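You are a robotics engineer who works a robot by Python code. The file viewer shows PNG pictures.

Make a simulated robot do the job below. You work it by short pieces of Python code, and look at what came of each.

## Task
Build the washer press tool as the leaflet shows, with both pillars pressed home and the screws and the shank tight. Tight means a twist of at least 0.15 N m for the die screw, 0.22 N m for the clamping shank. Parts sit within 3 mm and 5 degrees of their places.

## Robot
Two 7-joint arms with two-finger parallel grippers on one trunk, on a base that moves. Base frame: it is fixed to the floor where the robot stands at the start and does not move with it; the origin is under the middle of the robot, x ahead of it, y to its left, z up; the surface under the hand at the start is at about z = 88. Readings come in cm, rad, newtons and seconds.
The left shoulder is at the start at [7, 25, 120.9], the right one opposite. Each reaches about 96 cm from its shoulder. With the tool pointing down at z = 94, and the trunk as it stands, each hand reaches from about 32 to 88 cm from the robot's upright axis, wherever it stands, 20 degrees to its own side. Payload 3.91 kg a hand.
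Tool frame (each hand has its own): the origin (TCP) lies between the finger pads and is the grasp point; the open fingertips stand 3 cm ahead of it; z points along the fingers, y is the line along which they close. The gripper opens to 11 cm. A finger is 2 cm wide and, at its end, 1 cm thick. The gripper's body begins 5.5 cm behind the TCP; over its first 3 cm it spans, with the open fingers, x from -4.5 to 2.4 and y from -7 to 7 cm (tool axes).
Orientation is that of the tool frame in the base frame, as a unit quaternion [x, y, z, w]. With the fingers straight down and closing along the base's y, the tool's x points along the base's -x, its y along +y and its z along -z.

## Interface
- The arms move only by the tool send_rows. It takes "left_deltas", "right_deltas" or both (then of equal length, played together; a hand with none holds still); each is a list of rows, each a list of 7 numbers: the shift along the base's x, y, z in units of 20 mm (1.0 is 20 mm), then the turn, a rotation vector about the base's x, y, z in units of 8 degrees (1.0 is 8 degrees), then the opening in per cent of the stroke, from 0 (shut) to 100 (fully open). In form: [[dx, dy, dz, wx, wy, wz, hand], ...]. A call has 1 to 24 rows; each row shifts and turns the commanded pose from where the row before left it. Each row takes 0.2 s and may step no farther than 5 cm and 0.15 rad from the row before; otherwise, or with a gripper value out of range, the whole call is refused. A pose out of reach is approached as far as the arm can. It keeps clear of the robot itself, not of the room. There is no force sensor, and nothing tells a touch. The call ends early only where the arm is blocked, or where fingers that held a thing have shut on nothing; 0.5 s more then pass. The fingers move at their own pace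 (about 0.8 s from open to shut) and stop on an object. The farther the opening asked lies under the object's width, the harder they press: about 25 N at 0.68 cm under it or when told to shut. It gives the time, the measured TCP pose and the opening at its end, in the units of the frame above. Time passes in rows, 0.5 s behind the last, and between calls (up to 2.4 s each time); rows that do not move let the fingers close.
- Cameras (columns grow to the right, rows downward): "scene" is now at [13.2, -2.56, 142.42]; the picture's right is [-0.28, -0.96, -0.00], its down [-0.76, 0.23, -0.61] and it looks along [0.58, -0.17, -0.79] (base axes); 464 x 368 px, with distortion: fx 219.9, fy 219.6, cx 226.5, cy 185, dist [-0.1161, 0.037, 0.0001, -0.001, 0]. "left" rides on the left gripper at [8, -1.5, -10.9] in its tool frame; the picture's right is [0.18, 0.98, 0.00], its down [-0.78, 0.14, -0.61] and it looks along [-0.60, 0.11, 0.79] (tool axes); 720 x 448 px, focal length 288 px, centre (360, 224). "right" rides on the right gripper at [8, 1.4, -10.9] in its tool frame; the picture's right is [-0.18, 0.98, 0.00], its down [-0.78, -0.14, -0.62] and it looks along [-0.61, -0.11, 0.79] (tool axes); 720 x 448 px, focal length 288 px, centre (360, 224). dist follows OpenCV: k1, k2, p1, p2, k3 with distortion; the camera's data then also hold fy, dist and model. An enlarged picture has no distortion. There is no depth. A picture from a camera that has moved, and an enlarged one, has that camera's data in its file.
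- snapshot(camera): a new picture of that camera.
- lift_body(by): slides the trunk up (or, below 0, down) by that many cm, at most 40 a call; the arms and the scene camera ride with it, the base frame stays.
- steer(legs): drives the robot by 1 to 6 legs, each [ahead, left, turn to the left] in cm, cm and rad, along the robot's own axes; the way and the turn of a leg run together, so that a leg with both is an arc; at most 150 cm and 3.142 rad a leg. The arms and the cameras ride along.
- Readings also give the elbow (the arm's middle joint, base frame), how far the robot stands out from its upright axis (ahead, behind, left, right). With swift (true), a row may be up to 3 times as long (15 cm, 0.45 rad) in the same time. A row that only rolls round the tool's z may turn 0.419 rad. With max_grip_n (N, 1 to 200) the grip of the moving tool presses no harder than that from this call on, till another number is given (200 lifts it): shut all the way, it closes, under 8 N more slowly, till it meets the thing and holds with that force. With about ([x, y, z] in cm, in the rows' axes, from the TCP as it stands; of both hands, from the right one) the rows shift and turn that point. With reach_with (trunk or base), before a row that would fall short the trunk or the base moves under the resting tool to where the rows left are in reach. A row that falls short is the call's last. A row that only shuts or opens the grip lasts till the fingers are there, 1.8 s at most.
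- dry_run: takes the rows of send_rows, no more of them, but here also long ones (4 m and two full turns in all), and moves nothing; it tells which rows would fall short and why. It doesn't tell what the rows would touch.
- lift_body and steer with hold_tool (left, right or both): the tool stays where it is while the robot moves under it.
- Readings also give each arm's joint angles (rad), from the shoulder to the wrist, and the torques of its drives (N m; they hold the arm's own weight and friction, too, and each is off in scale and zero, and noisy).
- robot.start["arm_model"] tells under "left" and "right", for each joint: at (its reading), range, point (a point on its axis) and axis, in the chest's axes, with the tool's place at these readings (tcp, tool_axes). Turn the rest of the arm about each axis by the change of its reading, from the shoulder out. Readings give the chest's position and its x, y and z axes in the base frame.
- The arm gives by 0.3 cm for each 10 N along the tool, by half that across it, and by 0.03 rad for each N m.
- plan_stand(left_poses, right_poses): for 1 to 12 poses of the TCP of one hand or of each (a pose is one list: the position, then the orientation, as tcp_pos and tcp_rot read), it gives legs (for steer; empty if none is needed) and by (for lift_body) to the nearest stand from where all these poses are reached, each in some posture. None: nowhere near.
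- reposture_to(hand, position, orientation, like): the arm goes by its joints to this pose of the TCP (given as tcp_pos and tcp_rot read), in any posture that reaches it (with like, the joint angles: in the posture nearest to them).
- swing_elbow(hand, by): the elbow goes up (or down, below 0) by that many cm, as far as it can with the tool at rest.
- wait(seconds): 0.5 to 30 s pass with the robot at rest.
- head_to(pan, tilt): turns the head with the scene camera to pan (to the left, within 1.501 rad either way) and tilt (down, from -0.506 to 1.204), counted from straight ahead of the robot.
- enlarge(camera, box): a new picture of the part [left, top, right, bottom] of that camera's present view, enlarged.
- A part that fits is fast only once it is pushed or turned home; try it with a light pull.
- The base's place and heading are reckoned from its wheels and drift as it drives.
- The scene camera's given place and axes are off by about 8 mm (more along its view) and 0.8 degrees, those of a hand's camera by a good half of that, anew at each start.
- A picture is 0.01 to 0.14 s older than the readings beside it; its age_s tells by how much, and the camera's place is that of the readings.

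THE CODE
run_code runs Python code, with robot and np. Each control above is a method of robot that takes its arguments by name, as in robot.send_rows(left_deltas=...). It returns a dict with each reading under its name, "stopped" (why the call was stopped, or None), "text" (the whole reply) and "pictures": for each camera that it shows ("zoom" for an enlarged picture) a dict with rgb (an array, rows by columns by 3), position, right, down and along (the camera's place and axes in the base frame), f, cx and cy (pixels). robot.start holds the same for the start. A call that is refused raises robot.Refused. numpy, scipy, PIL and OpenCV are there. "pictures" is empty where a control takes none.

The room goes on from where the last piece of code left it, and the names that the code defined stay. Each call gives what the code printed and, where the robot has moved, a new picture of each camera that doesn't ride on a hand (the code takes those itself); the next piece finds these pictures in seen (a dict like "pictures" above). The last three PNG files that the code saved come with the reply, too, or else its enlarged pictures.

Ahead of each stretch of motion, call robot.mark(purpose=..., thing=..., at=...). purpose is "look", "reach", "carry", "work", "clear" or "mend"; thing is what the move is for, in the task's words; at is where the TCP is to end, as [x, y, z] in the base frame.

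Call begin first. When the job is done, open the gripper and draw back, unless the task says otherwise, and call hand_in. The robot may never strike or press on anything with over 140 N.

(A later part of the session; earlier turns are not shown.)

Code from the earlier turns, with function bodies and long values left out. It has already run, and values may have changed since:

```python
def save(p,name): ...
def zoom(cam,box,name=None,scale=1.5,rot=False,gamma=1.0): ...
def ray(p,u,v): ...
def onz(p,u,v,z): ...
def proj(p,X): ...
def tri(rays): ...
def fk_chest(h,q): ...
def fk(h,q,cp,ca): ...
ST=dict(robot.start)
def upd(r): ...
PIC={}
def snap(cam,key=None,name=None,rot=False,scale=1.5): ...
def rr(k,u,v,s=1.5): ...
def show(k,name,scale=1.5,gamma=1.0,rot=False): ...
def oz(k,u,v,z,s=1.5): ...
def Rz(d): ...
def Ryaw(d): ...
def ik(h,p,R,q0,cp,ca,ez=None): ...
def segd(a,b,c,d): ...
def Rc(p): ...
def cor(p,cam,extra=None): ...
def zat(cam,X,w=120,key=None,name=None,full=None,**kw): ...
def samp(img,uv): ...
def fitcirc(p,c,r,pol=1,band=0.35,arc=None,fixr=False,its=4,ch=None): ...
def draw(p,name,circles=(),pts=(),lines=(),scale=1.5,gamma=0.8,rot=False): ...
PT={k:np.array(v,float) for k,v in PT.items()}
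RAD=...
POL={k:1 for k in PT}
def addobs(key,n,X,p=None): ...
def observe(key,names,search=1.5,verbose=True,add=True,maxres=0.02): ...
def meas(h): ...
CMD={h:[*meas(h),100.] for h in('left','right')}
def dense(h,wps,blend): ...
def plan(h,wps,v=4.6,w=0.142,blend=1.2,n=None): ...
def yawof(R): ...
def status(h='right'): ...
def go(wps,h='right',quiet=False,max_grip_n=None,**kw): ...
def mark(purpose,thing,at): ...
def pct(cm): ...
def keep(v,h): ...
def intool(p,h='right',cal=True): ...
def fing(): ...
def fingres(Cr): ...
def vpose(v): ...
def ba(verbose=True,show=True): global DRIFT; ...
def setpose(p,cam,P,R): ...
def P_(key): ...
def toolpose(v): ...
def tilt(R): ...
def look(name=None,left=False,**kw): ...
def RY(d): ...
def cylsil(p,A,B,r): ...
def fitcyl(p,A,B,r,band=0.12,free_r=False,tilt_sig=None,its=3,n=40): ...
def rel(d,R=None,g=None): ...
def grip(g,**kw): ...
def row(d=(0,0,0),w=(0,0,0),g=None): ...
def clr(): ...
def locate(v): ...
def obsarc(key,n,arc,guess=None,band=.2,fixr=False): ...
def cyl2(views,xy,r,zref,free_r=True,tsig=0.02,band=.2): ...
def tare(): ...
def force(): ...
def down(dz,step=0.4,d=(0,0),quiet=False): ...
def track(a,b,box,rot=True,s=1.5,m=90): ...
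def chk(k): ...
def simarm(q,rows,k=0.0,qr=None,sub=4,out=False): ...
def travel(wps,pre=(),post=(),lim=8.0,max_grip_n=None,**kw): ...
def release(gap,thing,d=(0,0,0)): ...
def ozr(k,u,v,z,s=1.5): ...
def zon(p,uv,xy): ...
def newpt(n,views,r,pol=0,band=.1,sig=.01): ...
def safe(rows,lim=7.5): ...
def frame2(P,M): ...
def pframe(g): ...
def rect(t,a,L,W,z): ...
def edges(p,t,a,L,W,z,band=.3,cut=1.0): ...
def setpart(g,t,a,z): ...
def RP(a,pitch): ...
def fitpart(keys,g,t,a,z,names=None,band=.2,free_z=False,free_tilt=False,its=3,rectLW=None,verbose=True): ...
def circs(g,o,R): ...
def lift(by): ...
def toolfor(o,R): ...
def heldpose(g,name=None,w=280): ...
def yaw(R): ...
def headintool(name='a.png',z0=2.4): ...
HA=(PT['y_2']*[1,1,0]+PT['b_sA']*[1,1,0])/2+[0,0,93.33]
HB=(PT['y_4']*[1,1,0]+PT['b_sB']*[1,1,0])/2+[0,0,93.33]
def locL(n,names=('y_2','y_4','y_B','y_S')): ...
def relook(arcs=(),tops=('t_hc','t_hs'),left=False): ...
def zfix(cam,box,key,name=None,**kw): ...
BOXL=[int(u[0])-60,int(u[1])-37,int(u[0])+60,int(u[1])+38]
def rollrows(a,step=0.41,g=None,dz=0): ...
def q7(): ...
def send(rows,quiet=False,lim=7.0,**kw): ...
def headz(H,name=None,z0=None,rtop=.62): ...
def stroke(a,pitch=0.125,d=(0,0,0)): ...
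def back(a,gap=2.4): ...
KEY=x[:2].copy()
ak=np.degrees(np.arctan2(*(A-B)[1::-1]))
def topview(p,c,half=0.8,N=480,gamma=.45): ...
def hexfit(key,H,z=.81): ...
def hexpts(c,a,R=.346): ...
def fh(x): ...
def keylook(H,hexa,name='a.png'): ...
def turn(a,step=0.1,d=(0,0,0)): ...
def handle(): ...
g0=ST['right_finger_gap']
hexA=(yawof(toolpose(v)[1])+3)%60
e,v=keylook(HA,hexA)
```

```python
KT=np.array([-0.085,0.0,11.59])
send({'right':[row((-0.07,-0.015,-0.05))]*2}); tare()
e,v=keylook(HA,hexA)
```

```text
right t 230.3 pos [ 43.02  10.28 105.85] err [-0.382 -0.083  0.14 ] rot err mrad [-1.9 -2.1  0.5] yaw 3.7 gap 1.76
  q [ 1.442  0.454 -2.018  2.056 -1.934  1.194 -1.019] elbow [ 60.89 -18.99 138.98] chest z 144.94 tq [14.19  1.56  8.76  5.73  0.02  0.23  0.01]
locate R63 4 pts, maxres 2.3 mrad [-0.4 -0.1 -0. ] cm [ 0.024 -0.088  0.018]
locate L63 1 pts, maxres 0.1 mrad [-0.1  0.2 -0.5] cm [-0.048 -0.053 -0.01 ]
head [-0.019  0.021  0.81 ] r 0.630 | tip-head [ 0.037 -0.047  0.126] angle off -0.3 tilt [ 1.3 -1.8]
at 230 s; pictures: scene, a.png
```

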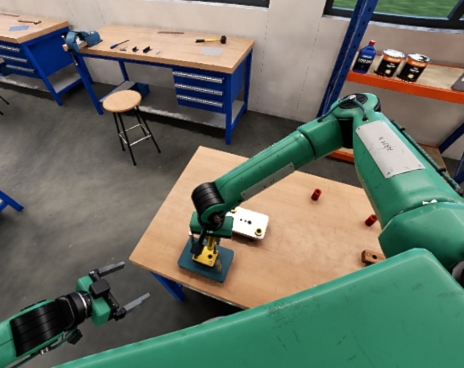

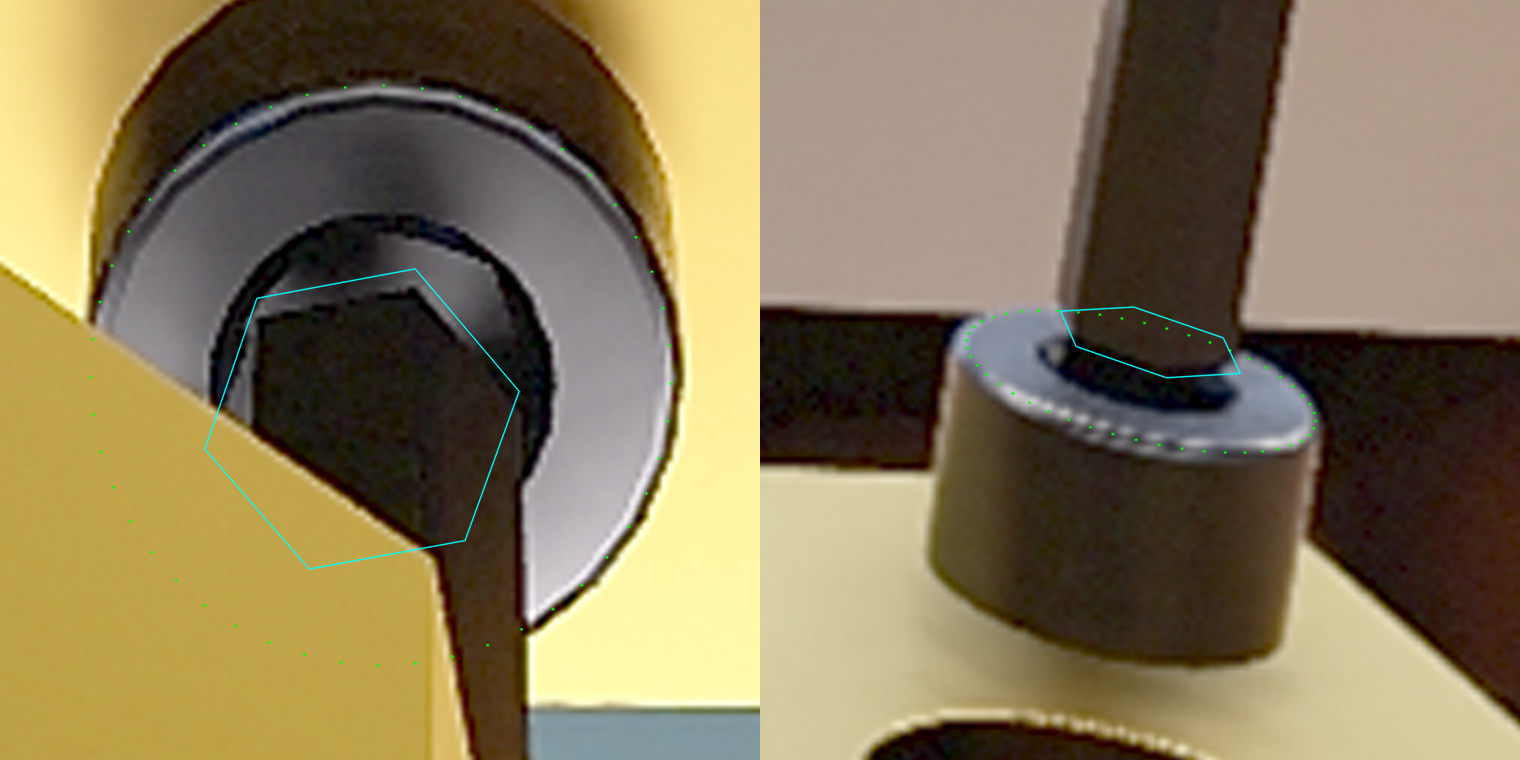

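```python
send({'right':[row((-0.008,0.025,-0.08)),row((0,0,-0.1)),row((0,0,-0.12)),row((0,0,-0.15))]}); force()
e,v=keylook(HA,hexA)
```

```text
right t 231.4 pos [ 43.04  10.33 105.4 ] err [-0.354 -0.058  0.14 ] rot err mrad [-4.  -0.1 -3.5] yaw 3.4 gap 1.76
  q [ 1.433  0.449 -2.021  2.049 -1.941  1.192 -1.018] elbow [ 60.48 -18.98 138.87] chest z 144.94 tq [14.13  1.37  8.56  5.51 -0.19 -0.05  0.04]
  force on tool N [-0.  -1.2  1.6] dtq7 0.03
locate R64 4 pts, maxres 2.2 mrad [-0.2 -0.   0.3] cm [ 0.021 -0.034 -0.018]
locate L64 1 pts, maxres 0.1 mrad [-0.1  0.2 -0.6] cm [-0.051 -0.054 -0.014]
head [-0.015  0.012  0.81 ] r 0.635 | tip-head [-0.038  0.015 -0.301] angle off -0.3 tilt [ 1.5 -3. ]
at 231 s; pictures: scene, a.png
```

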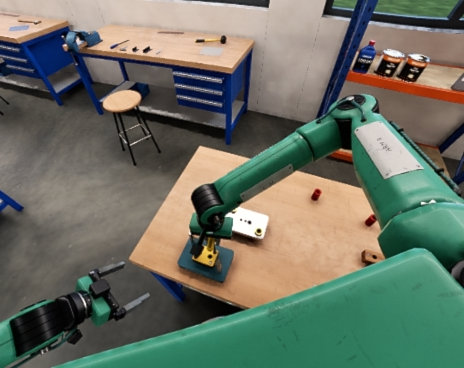

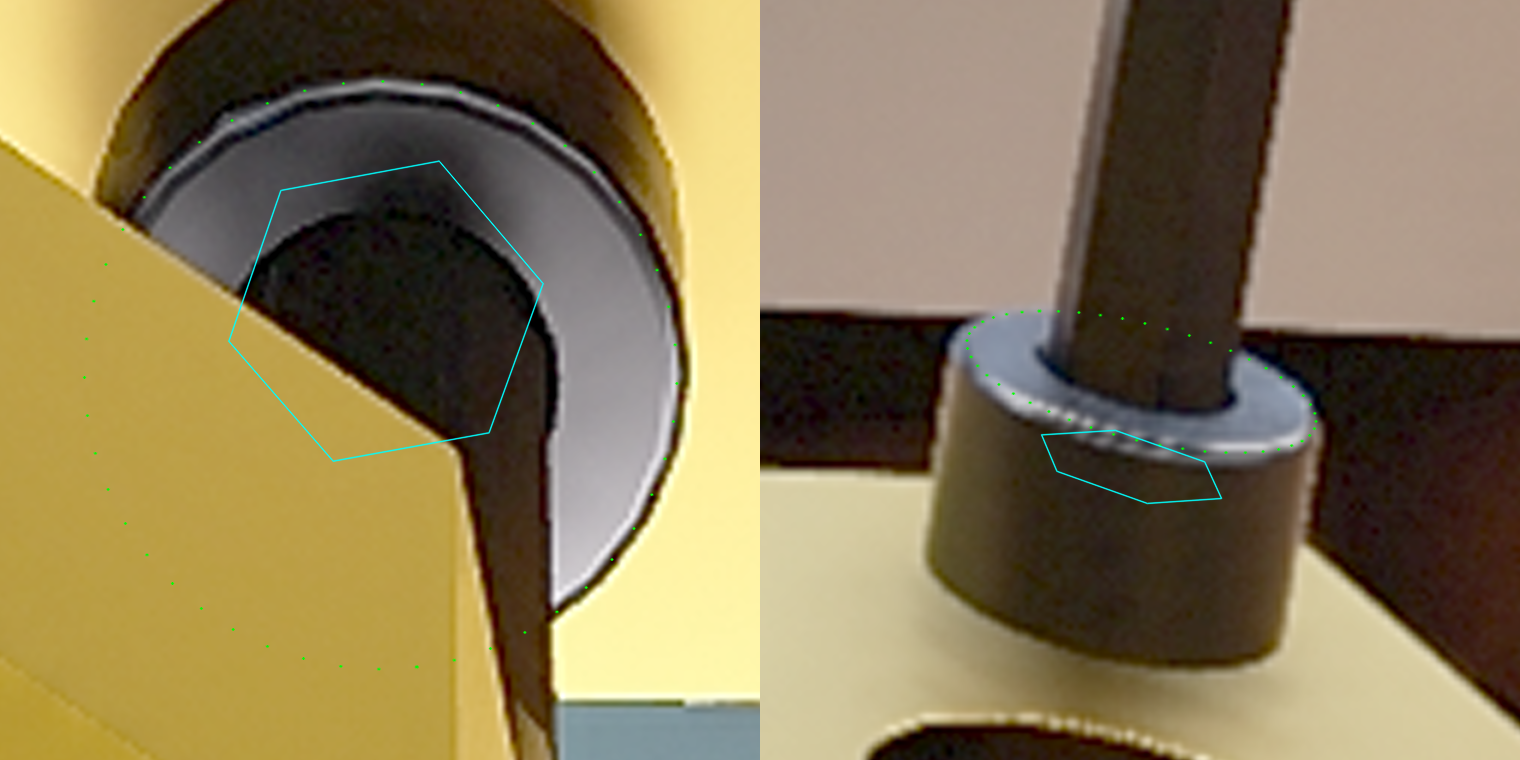

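```python
zfix('right',[280,105,400,180],'Rh0_'); g0=ST['right_finger_gap']; tot=0
for i in range(8):
    turn(0.3,d=(0,0,-0.25) if i==0 else (0,0,0)); d=handle(); tot+=.3
    zfix('left',BOXL,'Lb_'); print('  head',(track('La_','Lb_',(525,350,615,392))-track('La_','Lb_',(500,390,640,455)))/68)
    if ST['right_joint torques'][6]>0.2 or ST['right_finger_gap']>g0+0.04 or abs(d[0])>10: break
print(tot); show('Rh1_','a.png'); show('Lb_','b.png',rot=True)
```

```text
yaw -13.6 z 105.19 gap 1.76 tq7 -0.06 q7 -0.738 (np.float64(27.9), np.float64(30.7))
  force on tool N [-0.3  1.   3.1] dtq7 -0.07
  handle shift px [-0.1 -0. ]
  head [-0.009  0.064]
yaw -30.5 z 105.18 gap 1.76 tq7 0.04 q7 -0.456 (np.float64(27.2), np.float64(30.0))
  force on tool N [-0.4  1.2  3.9] dtq7 0.03
  handle shift px [-0.1  0.1]
  head [-0.003  0.065]
yaw -47.4 z 105.22 gap 1.76 tq7 0.36 q7 -0.178 (np.float64(26.8), np.float64(29.6))
  force on tool N [1.3 1.4 3.1] dtq7 0.35
  handle shift px [-5.4  2.3]
  head [-0.007  0.067]
0.8999999999999999
at 234 s; pictures: scene, a.png, b.png
```

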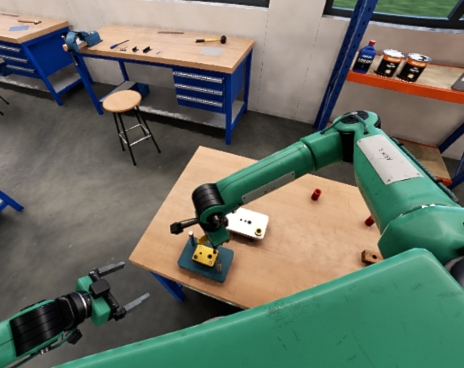

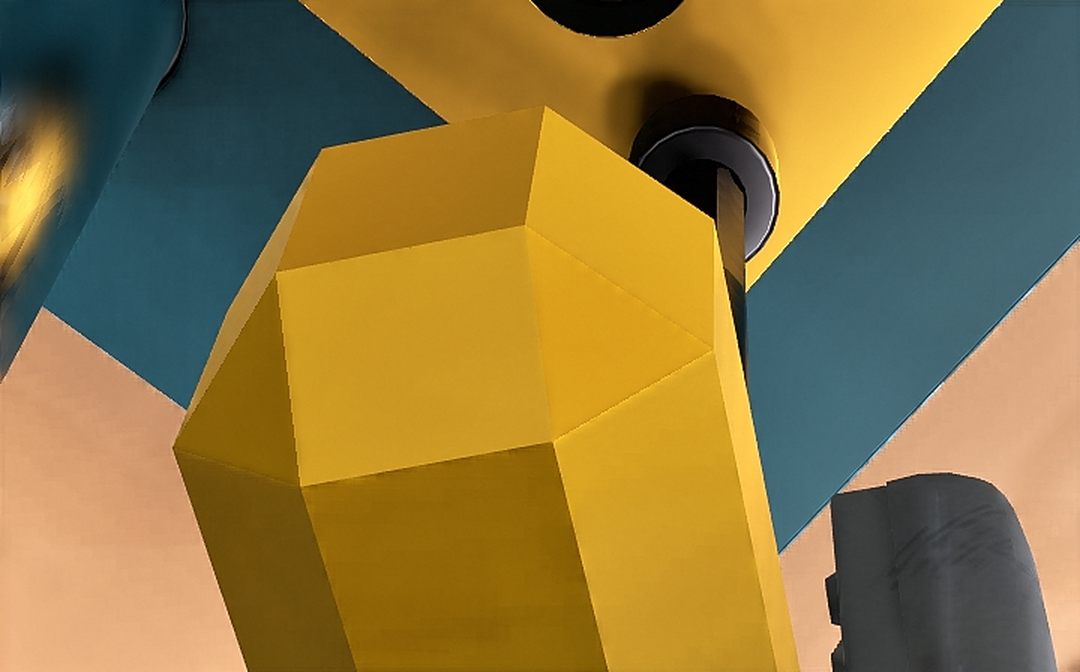

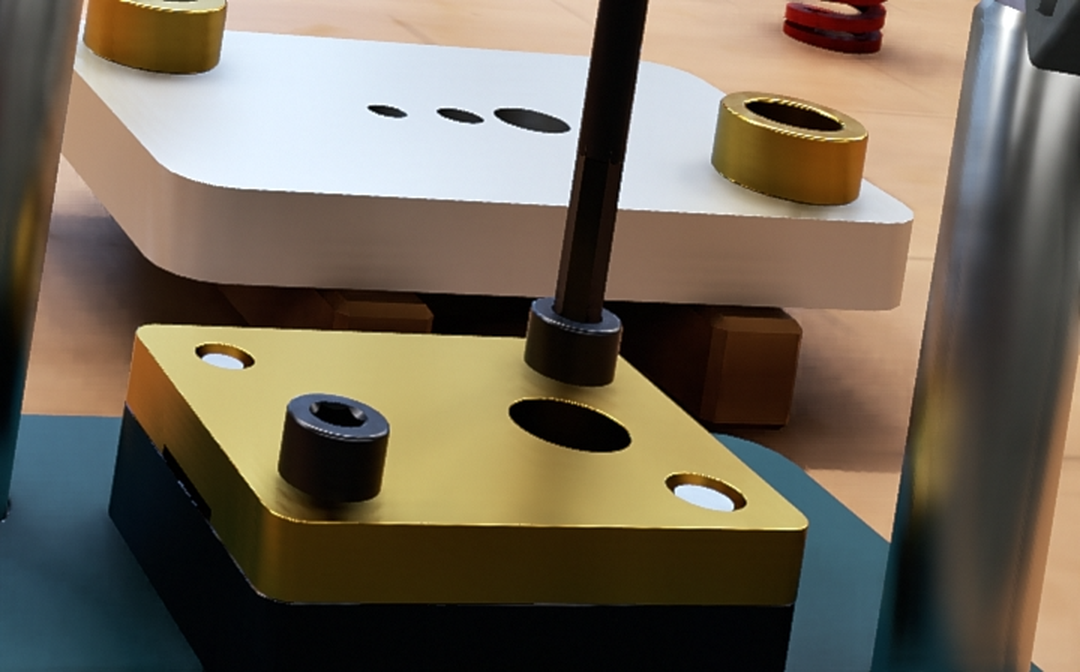

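```python
def tq7(n=3):
    out=[]
    for i in range(n): upd(robot.wait(seconds=0.5)); out.append(ST['right_joint torques'][6])
    print('tq7',out,'mean %.3f'%np.mean(out)); return np.mean(out)
tq7(2); handle(); status()
```

```text
tq7 [0.32, 0.34] mean 0.330
  handle shift px [-5.5  2.3]
right t 235.3 pos [ 43.04  10.21 105.22] err [-0.354 -0.178  0.21 ] rot err mrad [3.5 2.8 6.7] yaw -47.5 gap 1.76
  q [ 1.33   0.49  -1.908  2.047 -1.984  1.279 -0.175] elbow [ 60.1  -20.87 135.62] chest z 144.91 tq [12.32  2.1   7.13  6.75  0.68  0.05  0.34]
at 235 s; pictures: scene, 730_zoom.png
```

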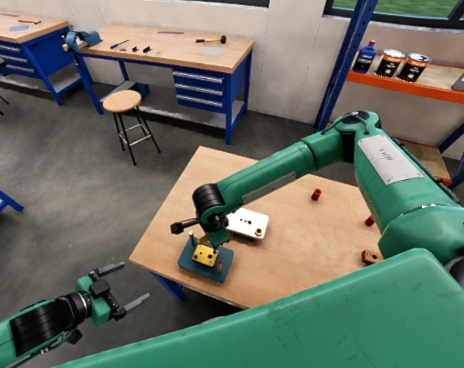

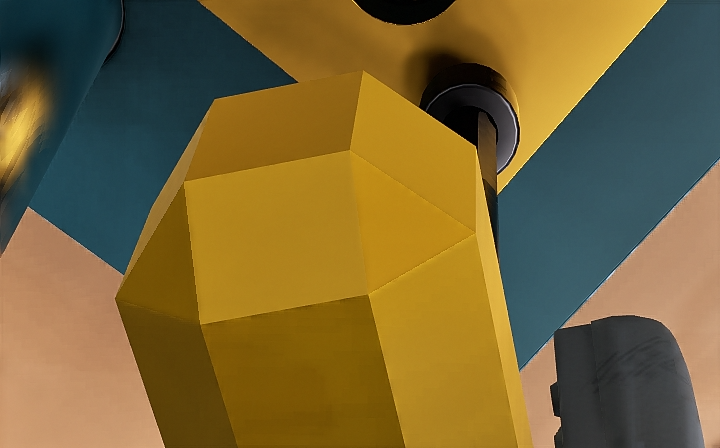

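```python
KT=np.array([-0.11,0.0,11.55]); hexB=9.0
OFF=np.array([0.36,0.14,-0.12]); Rb=RY(129); T=HB+[-0.02,0.02,0.89+0.2]-Rb@KT
pre=[row((0,0,0.15),(0,0,0.04)),row((0,0,0.6)),row((0,0,0.6))]
sv=list(CMD['right']); CMD['right']=[sv[0]+[0,0,1.35],Rz(np.degrees(.04))@sv[1],sv[2]]; y0=yawof(CMD['right'][1])
r1=plan('right',[(T+OFF+[0,0,0.6],RY(y0+50))]); CMD['right']=sv
rows=np.r_[np.array(pre),r1,np.array(rollrows(np.radians(129-y0-50))),np.array([row((0,0,-.35)),row((0,0,-.25))])]
q,lg=simarm(ST['right_joint angles'],rows); print(len(rows),q,lg[-1]); q2,lg=simarm(q,rollrows(-5.6)); print(q2,lg[-1])
if q[6]>-2.97 and q[2]>-2.54:
    mark('carry','T-handle key, to the near die screw',T); send({'right':rows}); tare(); e,v=keylook(HB,hexB)
```

```text
20 [ 1.59   0.206 -2.151  1.955 -1.788  1.033 -3.115] [ 59.217  -8.913 144.677  31.669  37.982]
[ 0.996  0.363 -1.517  1.956 -2.125  1.626  2.244] [ 55.329 -17.573 124.432  19.694  23.019]
at 235 s; pictures: none, as the robot has not moved
```

```python
t=robot.dry_run(right_deltas=rows.tolist())['text']; print(t)
if not t.startswith('every'):
    Rb=RY(69); T=HB+[-0.02,0.02,0.89+0.2]-Rb@KT
    CMD['right']=[sv[0]+[0,0,1.35],Rz(np.degrees(.04))@sv[1],sv[2]]; r1=plan('right',[(T+OFF+[0,0,0.6],RY(y0+40))]); CMD['right']=sv
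    rows=np.r_[np.array(pre),r1,np.array(rollrows(np.radians(69-y0-40))),np.array([row((0,0,-.35)),row((0,0,-.25))])]
mark('carry','T-handle key, to the near die screw',T); send({'right':rows}); tare(); e,v=keylook(HB,hexB)
```

```text
right hand would fall short: row 19, 20 (row 19: joint 7 at its end (1 is at the shoulder); short by 0.3 cm and 0.035 rad; another posture of the arm reaches the last pose; with reach_with the robot looks for a place from which the rows are in reach)
right t 239.0 pos [ 40.13  16.05 105.92] err [-0.319 -0.055  0.07 ] rot err mrad [-2.8  0.5  1.1] yaw 69.1 gap 1.76
  q [ 1.508  0.25  -2.066  1.957 -1.841  1.127 -2.077] elbow [ 59.53 -11.13 141.49] chest z 144.84 tq [15.35  1.43  8.77  4.38 -0.17  0.27  0.  ]
locate R65 1 pts, maxres 0.0 mrad [-0.   0.1  0. ] cm [-0.029 -0.004 -0.007]
locate L65 1 pts, maxres 0.1 mrad [-0.2  0.2 -0.6] cm [-0.056 -0.066 -0.005]
head [-0.021  0.026  0.81 ] r 0.628 | tip-head [-0.006 -0.039  0.209] angle off 0.1 tilt [-0.7 -3.8]
at 239 s; pictures: scene, a.png
```

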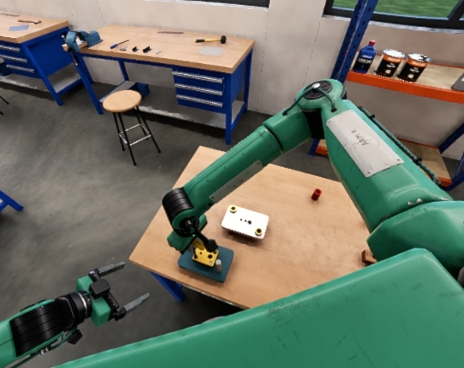

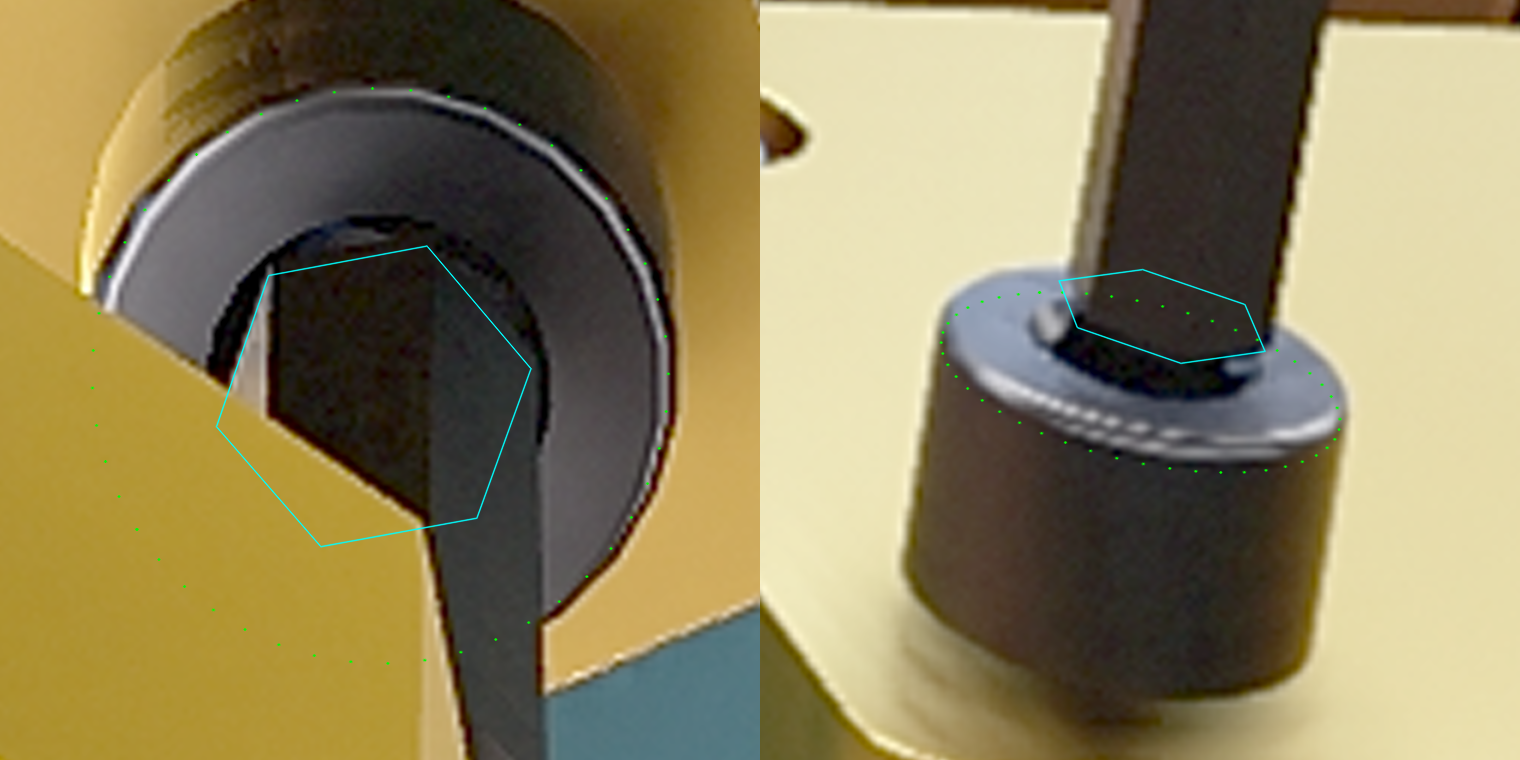

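```python
mark('work','near die screw, with the key',HB+[0,0,11.9])
send({'right':[row((0.022,0.036,-0.05)),row((0,0,-0.1)),row((0,0,-0.12)),row((0,0,-0.15))]}); force()
e,v=keylook(HB,hexB)
```

```text
right t 240.1 pos [ 40.    15.97 105.67] err [-0.471 -0.171  0.24 ] rot err mrad [-1.6 -1.1 -3.3] yaw 68.8 gap 1.76
  q [ 1.503  0.244 -2.07   1.951 -1.85   1.127 -2.073] elbow [ 59.77 -11.24 141.24] chest z 144.84 tq [14.96  1.08  8.72  4.58  0.3   0.04 -0.06]
  force on tool N [1.2 0.1 0.4] dtq7 -0.06
locate R66 1 pts, maxres 0.0 mrad [ 0.1 -0.1  0. ] cm [0.02  0.012 0.006]
locate L66 1 pts, maxres 0.1 mrad [-0.1  0.2 -0.5] cm [-0.049 -0.052 -0.014]
head [-0.006  0.036  0.81 ] r 0.628 | tip-head [-0.008  0.007 -0.091] angle off -0.2 tilt [ 2.3 -2.1]
at 240 s; pictures: scene, a.png
```

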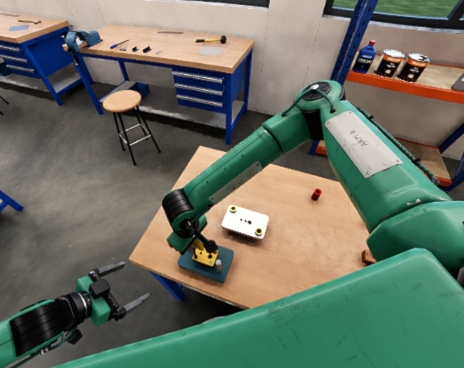

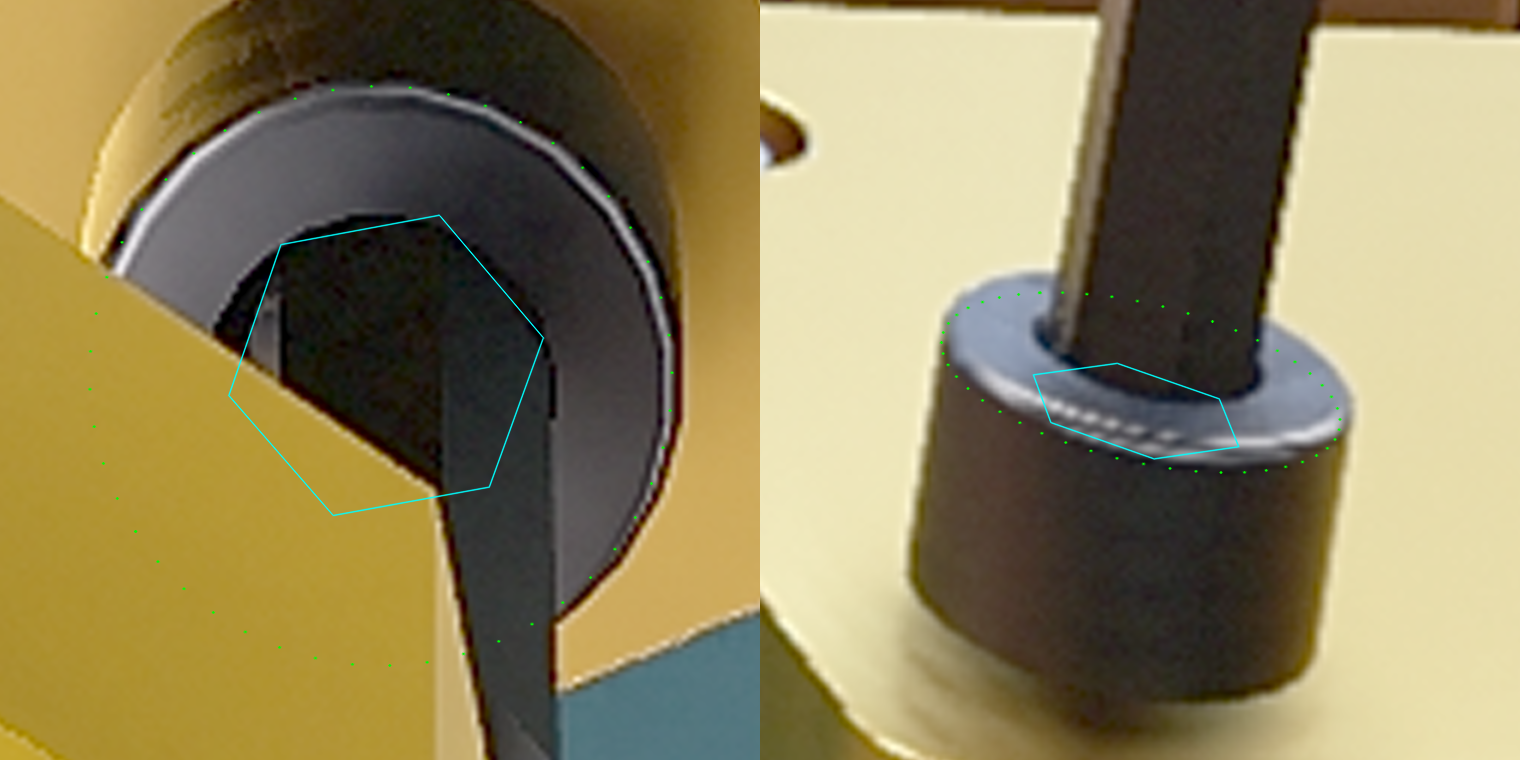

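```python
zfix('left',BOXL,'La_')
turn(0.3,d=(0,0,-0.38),step=.075); e,v=keylook(HB,hexB)
def hb():
    zfix('left',BOXL,'Lb_'); print('  head',(track('La_','Lb_',(285,440,385,505))-track('La_','Lb_',(500,390,640,455)))/78)
if e[2]<-0.28:
    zfix('right',[280,105,400,180],'Rh0_'); g0=ST['right_finger_gap']
    send({'right':rollrows(-3.9,step=.25,dz=.08)},quiet=True,lim=8.5); force(); handle(); hb(); tot=4.2
    while q7()<2.8 and ST['right_joint torques'][6]<0.2:
        turn(0.18); d=handle(); tot+=.18; hb()
        if abs(d[0])>4: break
    print(tot); show('Lb_','b.png',rot=True)
```

```text
yaw 51.6 z 105.33 gap 1.76 tq7 0.01 q7 -1.782 (np.float64(29.7), np.float64(35.3))
  force on tool N [1.8 0.  2.7] dtq7 0.01
locate R67 1 pts, maxres 0.0 mrad [-0.  -0.2 -0. ] cm [ 0.037 -0.003  0.012]
locate L67 1 pts, maxres 0.1 mrad [-0.2  0.2 -0.6] cm [-0.054 -0.064 -0.004]
head [-0.008  0.029  0.81 ] r 0.627 | tip-head [ 0.011  0.004 -0.324] angle off -17.4 tilt [2.8 0.8]
  force on tool N [ 5.1  3.3 -2.7] dtq7 0.04
  handle shift px [90. 72.]
  head [-0.003  0.08 ]
yaw 178.1 z 105.3 gap 1.76 tq7 -0.06 q7 2.073 (np.float64(19.3), np.float64(22.5))
  force on tool N [ 5.9  5.8 -3. ] dtq7 -0.06
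  handle shift px [90. 72.]
  head [-0.004  0.079]
4.38
at 246 s; pictures: scene, a.png, b.png
```

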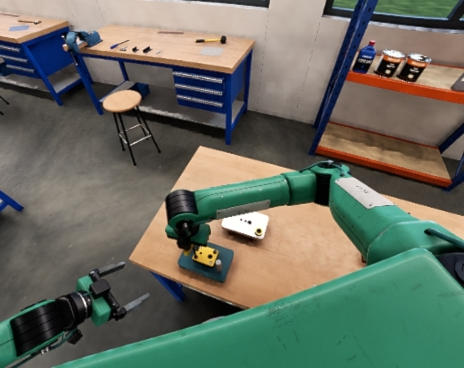

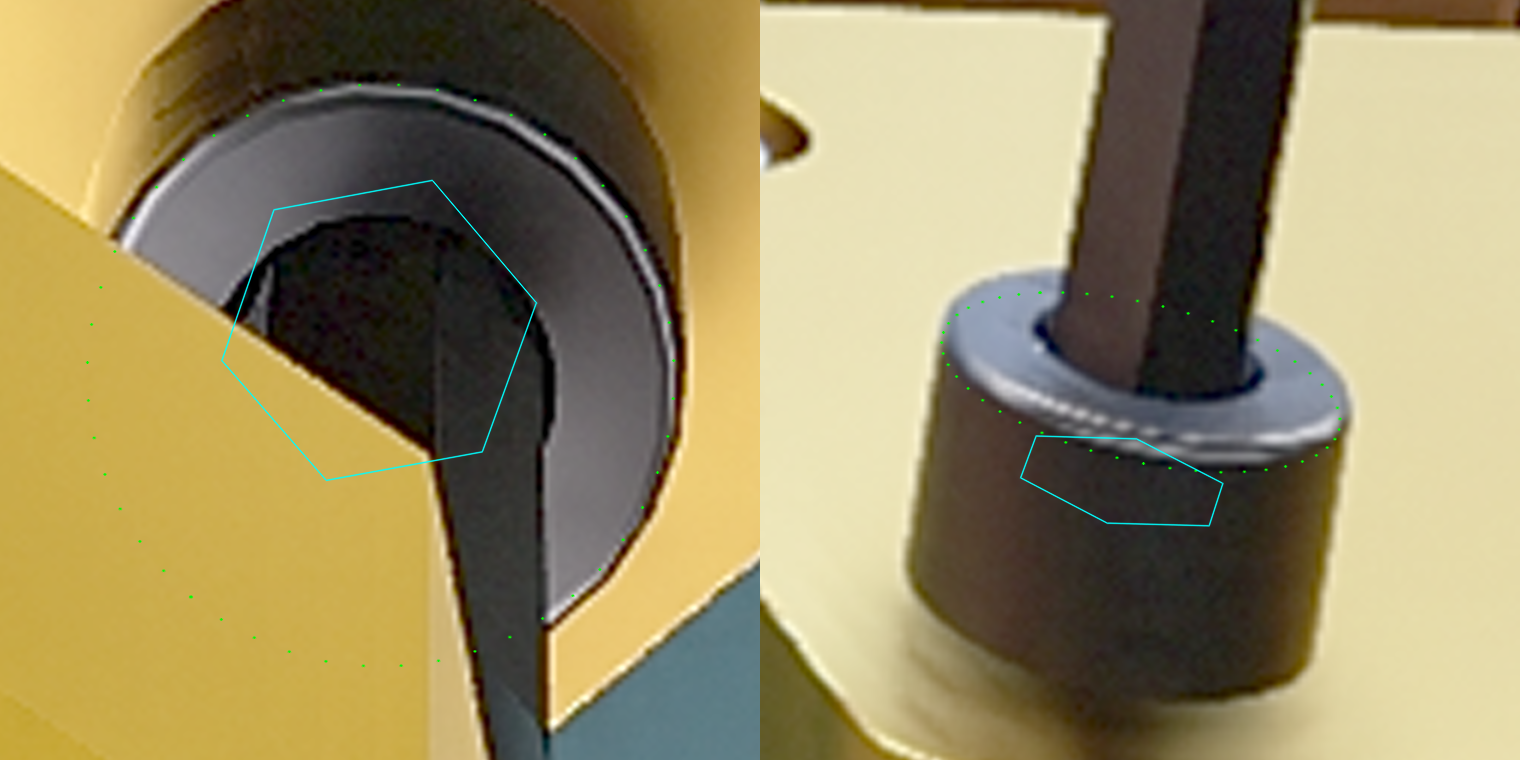

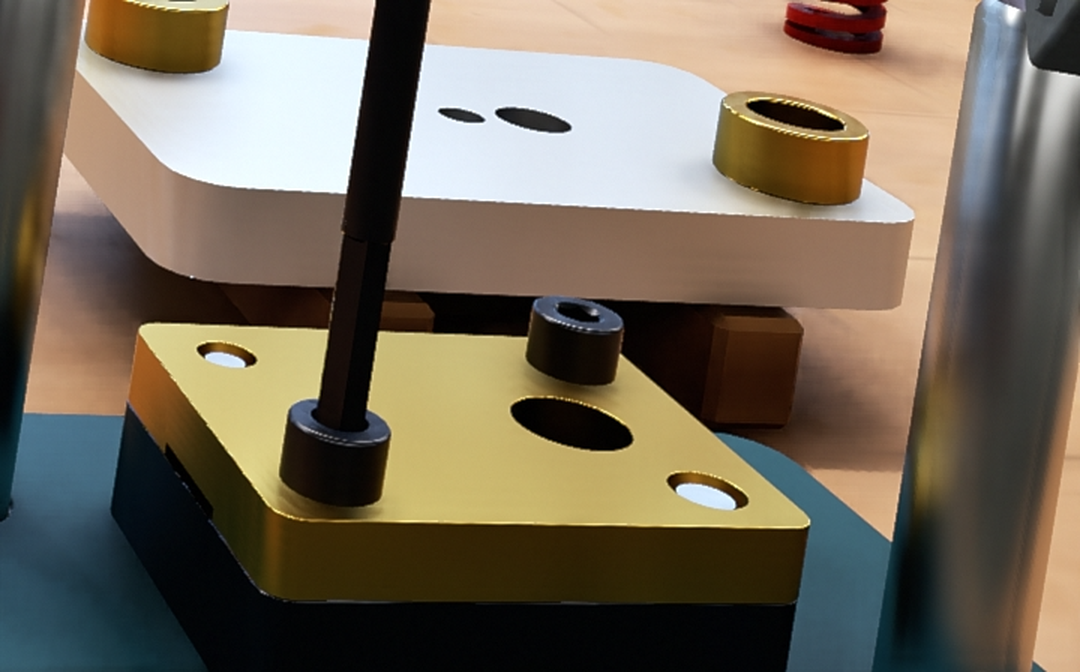

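```python
zfix('right',[280,105,400,180],'Rh0_')
while q7()<2.83 and ST['right_joint torques'][6]<0.2:
    turn(0.17,d=(0,0,-.01)); d=handle(); tot+=.17; hb()
    if abs(d[0])>4: break
print(tot); show('Rh1_','a.png')
```

```text
yaw 168.6 z 105.3 gap 1.76 tq7 -0.01 q7 2.224 (np.float64(18.6), np.float64(21.7))
  force on tool N [ 7.4  5.9 -3.2] dtq7 -0.01
  handle shift px [-0. -0.]
  head [-0.009  0.076]
yaw 158.4 z 105.29 gap 1.76 tq7 0.02 q7 2.393 (np.float64(18.1), np.float64(21.1))
  force on tool N [ 5.7  5.5 -3. ] dtq7 0.02
  handle shift px [-0.1 -0. ]
  head [-0.003  0.086]
yaw 149.4 z 105.29 gap 1.76 tq7 0.1 q7 2.536 (np.float64(17.4), np.float64(20.3))
  force on tool N [ 5.5  3.4 -0.4] dtq7 0.10
  handle shift px [-0.  -0.1]
  head [-0.01   0.078]
yaw 139.9 z 105.29 gap 1.76 tq7 0.41 q7 2.683 (np.float64(16.7), np.float64(19.4))
  force on tool N [ 5.8  5.3 -0.2] dtq7 0.41
  handle shift px [-1.1  0.3]
  head [-0.011  0.078]
5.06
at 249 s; pictures: scene, a.png
```

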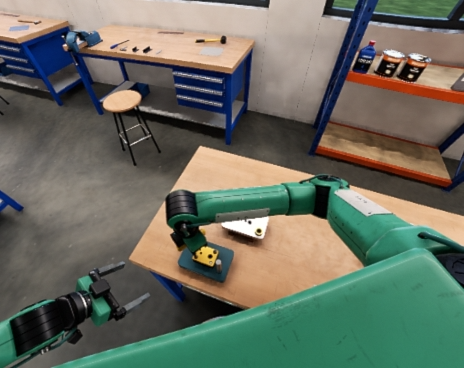

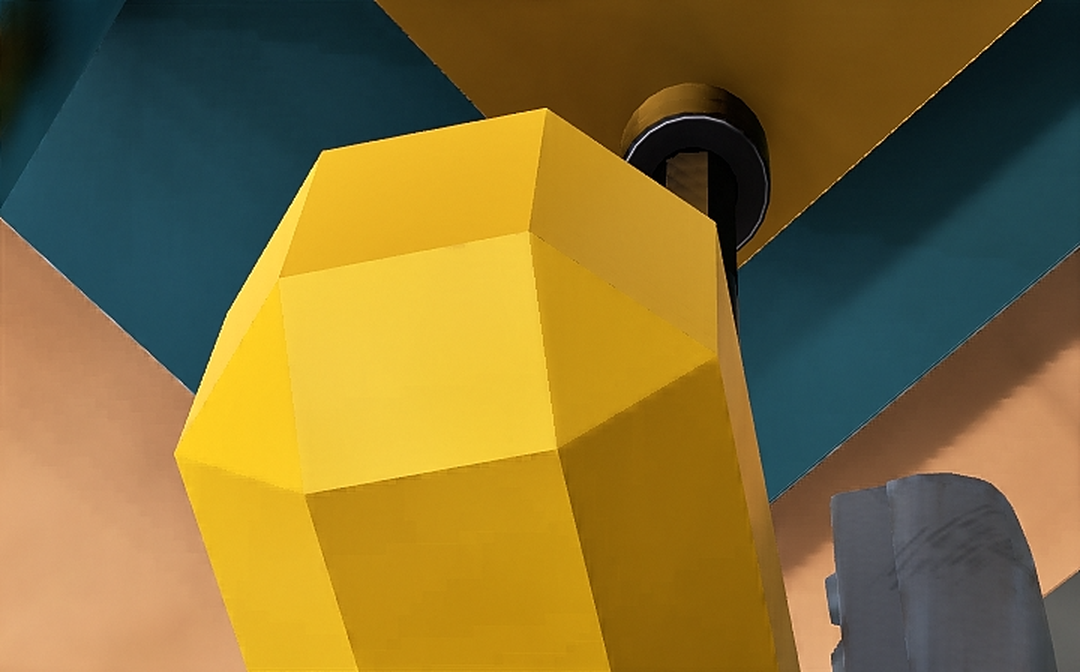

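```python
m=tq7(2); status(); assert m>0.26
p=P_('R26_k'); zk=zon(p,(378/1.5,243/1.5),KEY)[2]; f=fitcirc(p,[*KEY,zk],.46,1,band=.1,arc=(20,250)); print('key hole',f['c'],f['r'],f['res']); KH=np.array([*KEY,zk])
pre=[row((0,0,0.15),(0,0,0.04)),row((0,0,0.6))]
sv=list(CMD['right']); CMD['right']=[sv[0]+[0,0,.75],Rz(np.degrees(.04))@sv[1],sv[2]]; c=CMD['right'][0]
OFFS=np.array([0.35,0.18,-0.12]); T=KH+[0,0,11.55+0.7]
r1=plan('right',[((c[0],c[1],115),RY(-200)),((53,2,115),RY(-160)),((59,-22,114),RY(-120)),((63,-55,112),RY(ak-180)),(T+OFFS+[0,0,6],),(T+OFFS+[0,0,.6],)],blend=.9); CMD['right']=sv
mark('carry','T-handle key, back to its block',KH+[0,0,7.5])
send({'right':np.r_[np.array(pre),r1,np.array([row((0,0,-.4)),row((0,0,-.2))])]},lim=8.5); tare()
v=look('c.png',left=True); zat('right',KH,key=v+'_b',name='a.png',gamma=.6); zfix('left',BOXL,'Lb_','b.png',rot=True); print(toolpose(v)[0]-T)
```

```text
tq7 [0.3, 0.32] mean 0.310
right t 249.6 pos [ 39.94  15.94 105.29] err [-0.531 -0.201  0.36 ] rot err mrad [ 2.6  1.2 11.8] yaw 139.8 gap 1.76
  q [ 0.883  0.353 -1.417  1.946 -2.213  1.696  2.684] elbow [ 53.09 -18.92 120.98] chest z 144.87 tq [10.94  2.72  6.26  7.66  0.25  0.58  0.32]
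key hole [ 64.341 -69.279  92.548] 0.4475043288299802 0.0029433566710391768
right t 257.2 pos [ 64.25 -69.19 105.03] err [-0.439 -0.092  0.352] rot err mrad [-0.   0.   1.1] yaw -97.9 gap 1.76
  q [ 1.045  1.721 -1.866  1.131 -1.066  0.895 -1.731] elbow [ 36.15 -59.05 146.21] chest z 144.88 tq [ 0.37 14.11  6.66 -2.44 -0.04  0.08  0.07]
[-0.042 -0.013  0.169]
at 257 s; pictures: scene, c.png, a.png, b.png
```

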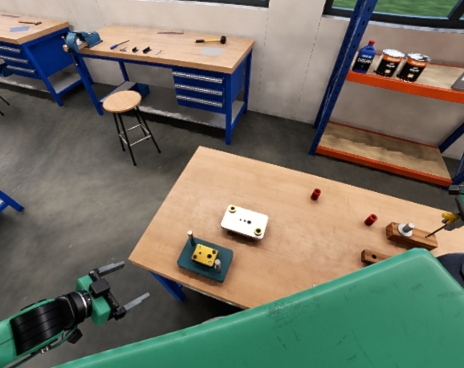

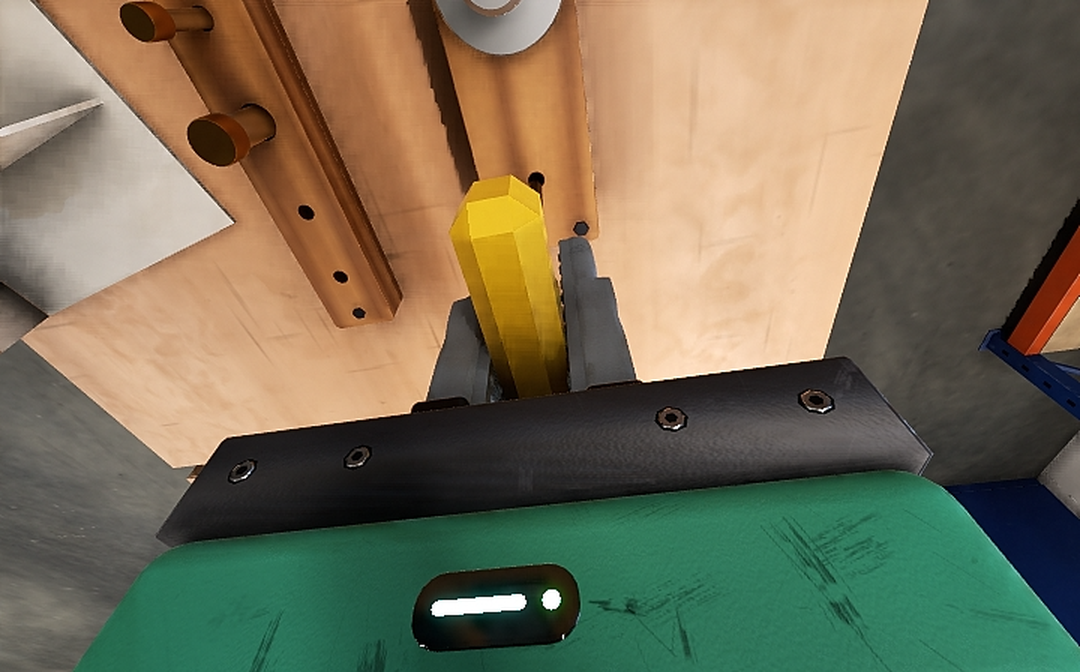

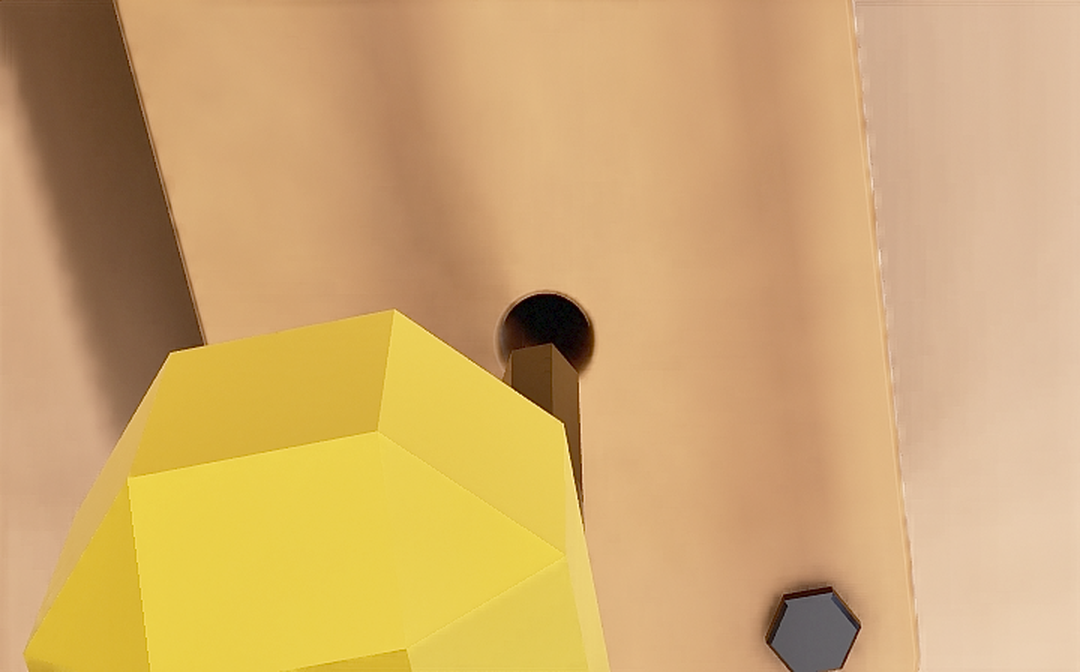

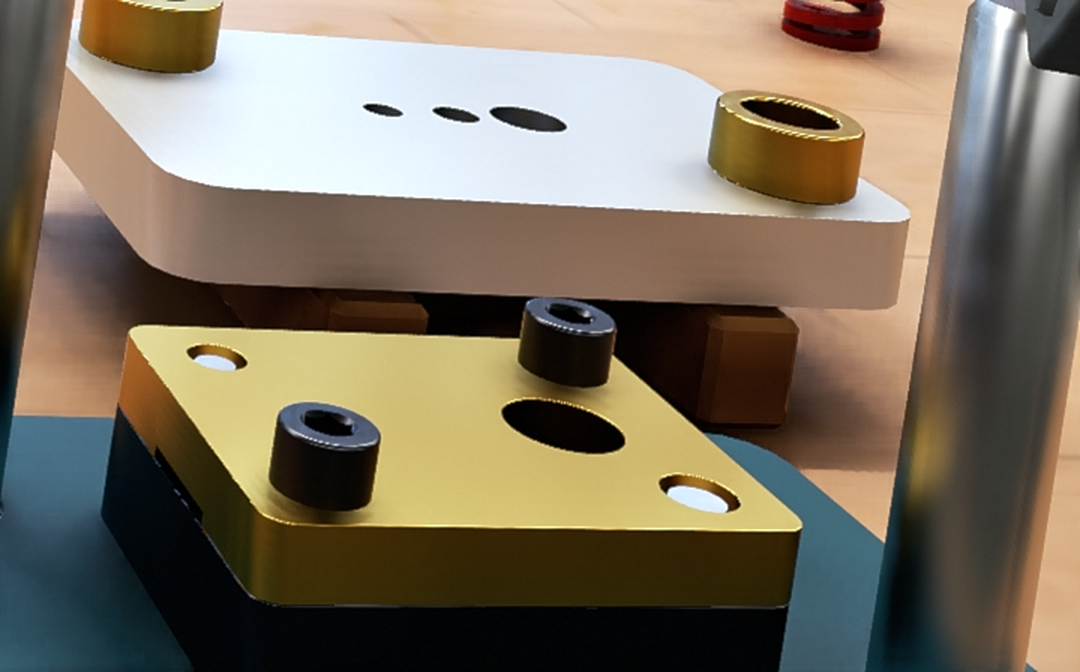

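```python
PT['k_h']=KH.copy(); RAD['k_h']=.447; POL['k_h']=1; obsarc(v+'_b','k_h',(-20,170),band=.15)
for nme in('u_B','u_S'):
    zat('right',PT[nme],key=v+'_u'); p=P_(v+'_u'); f=fitcirc(p,PT[nme],RAD[nme],0,band=.15)
    if f['res']<.01: addobs(v+'_u',nme,f['c'])
locate(v); Pt,Rt=toolpose(v); pt=intool(PIC[v+'_b'])
cs=np.array([oz(pt,*uv,11.57) for uv in[(512,350),(552.5,343),(578,374)]]); KT=(cs-hexpts([0,0,0],0)[[5,0,1]]).mean(0); print(cs-hexpts([0,0,0],0)[[5,0,1]])
e=KH-(Pt+Rt@KT); print('to hole',e)
show('R3_sp2','a.png');show('R2_sp1','b.png'); show('R2_sp2','c.png')
```

```text
R68_b k_h [ 64.296 -69.245  92.548] r 0.436 res 0.006
locate R68 3 pts, maxres 1.5 mrad [0.4 0.  1.2] cm [ 0.033 -0.053 -0.03 ]
[[ 0.02  -0.077 11.57 ]
 [ 0.015 -0.071 11.57 ]
 [ 0.015 -0.077 11.57 ]]
to hole [ 0.075  0.025 -0.816]
at 257 s; pictures: a.png, b.png, c.png
```

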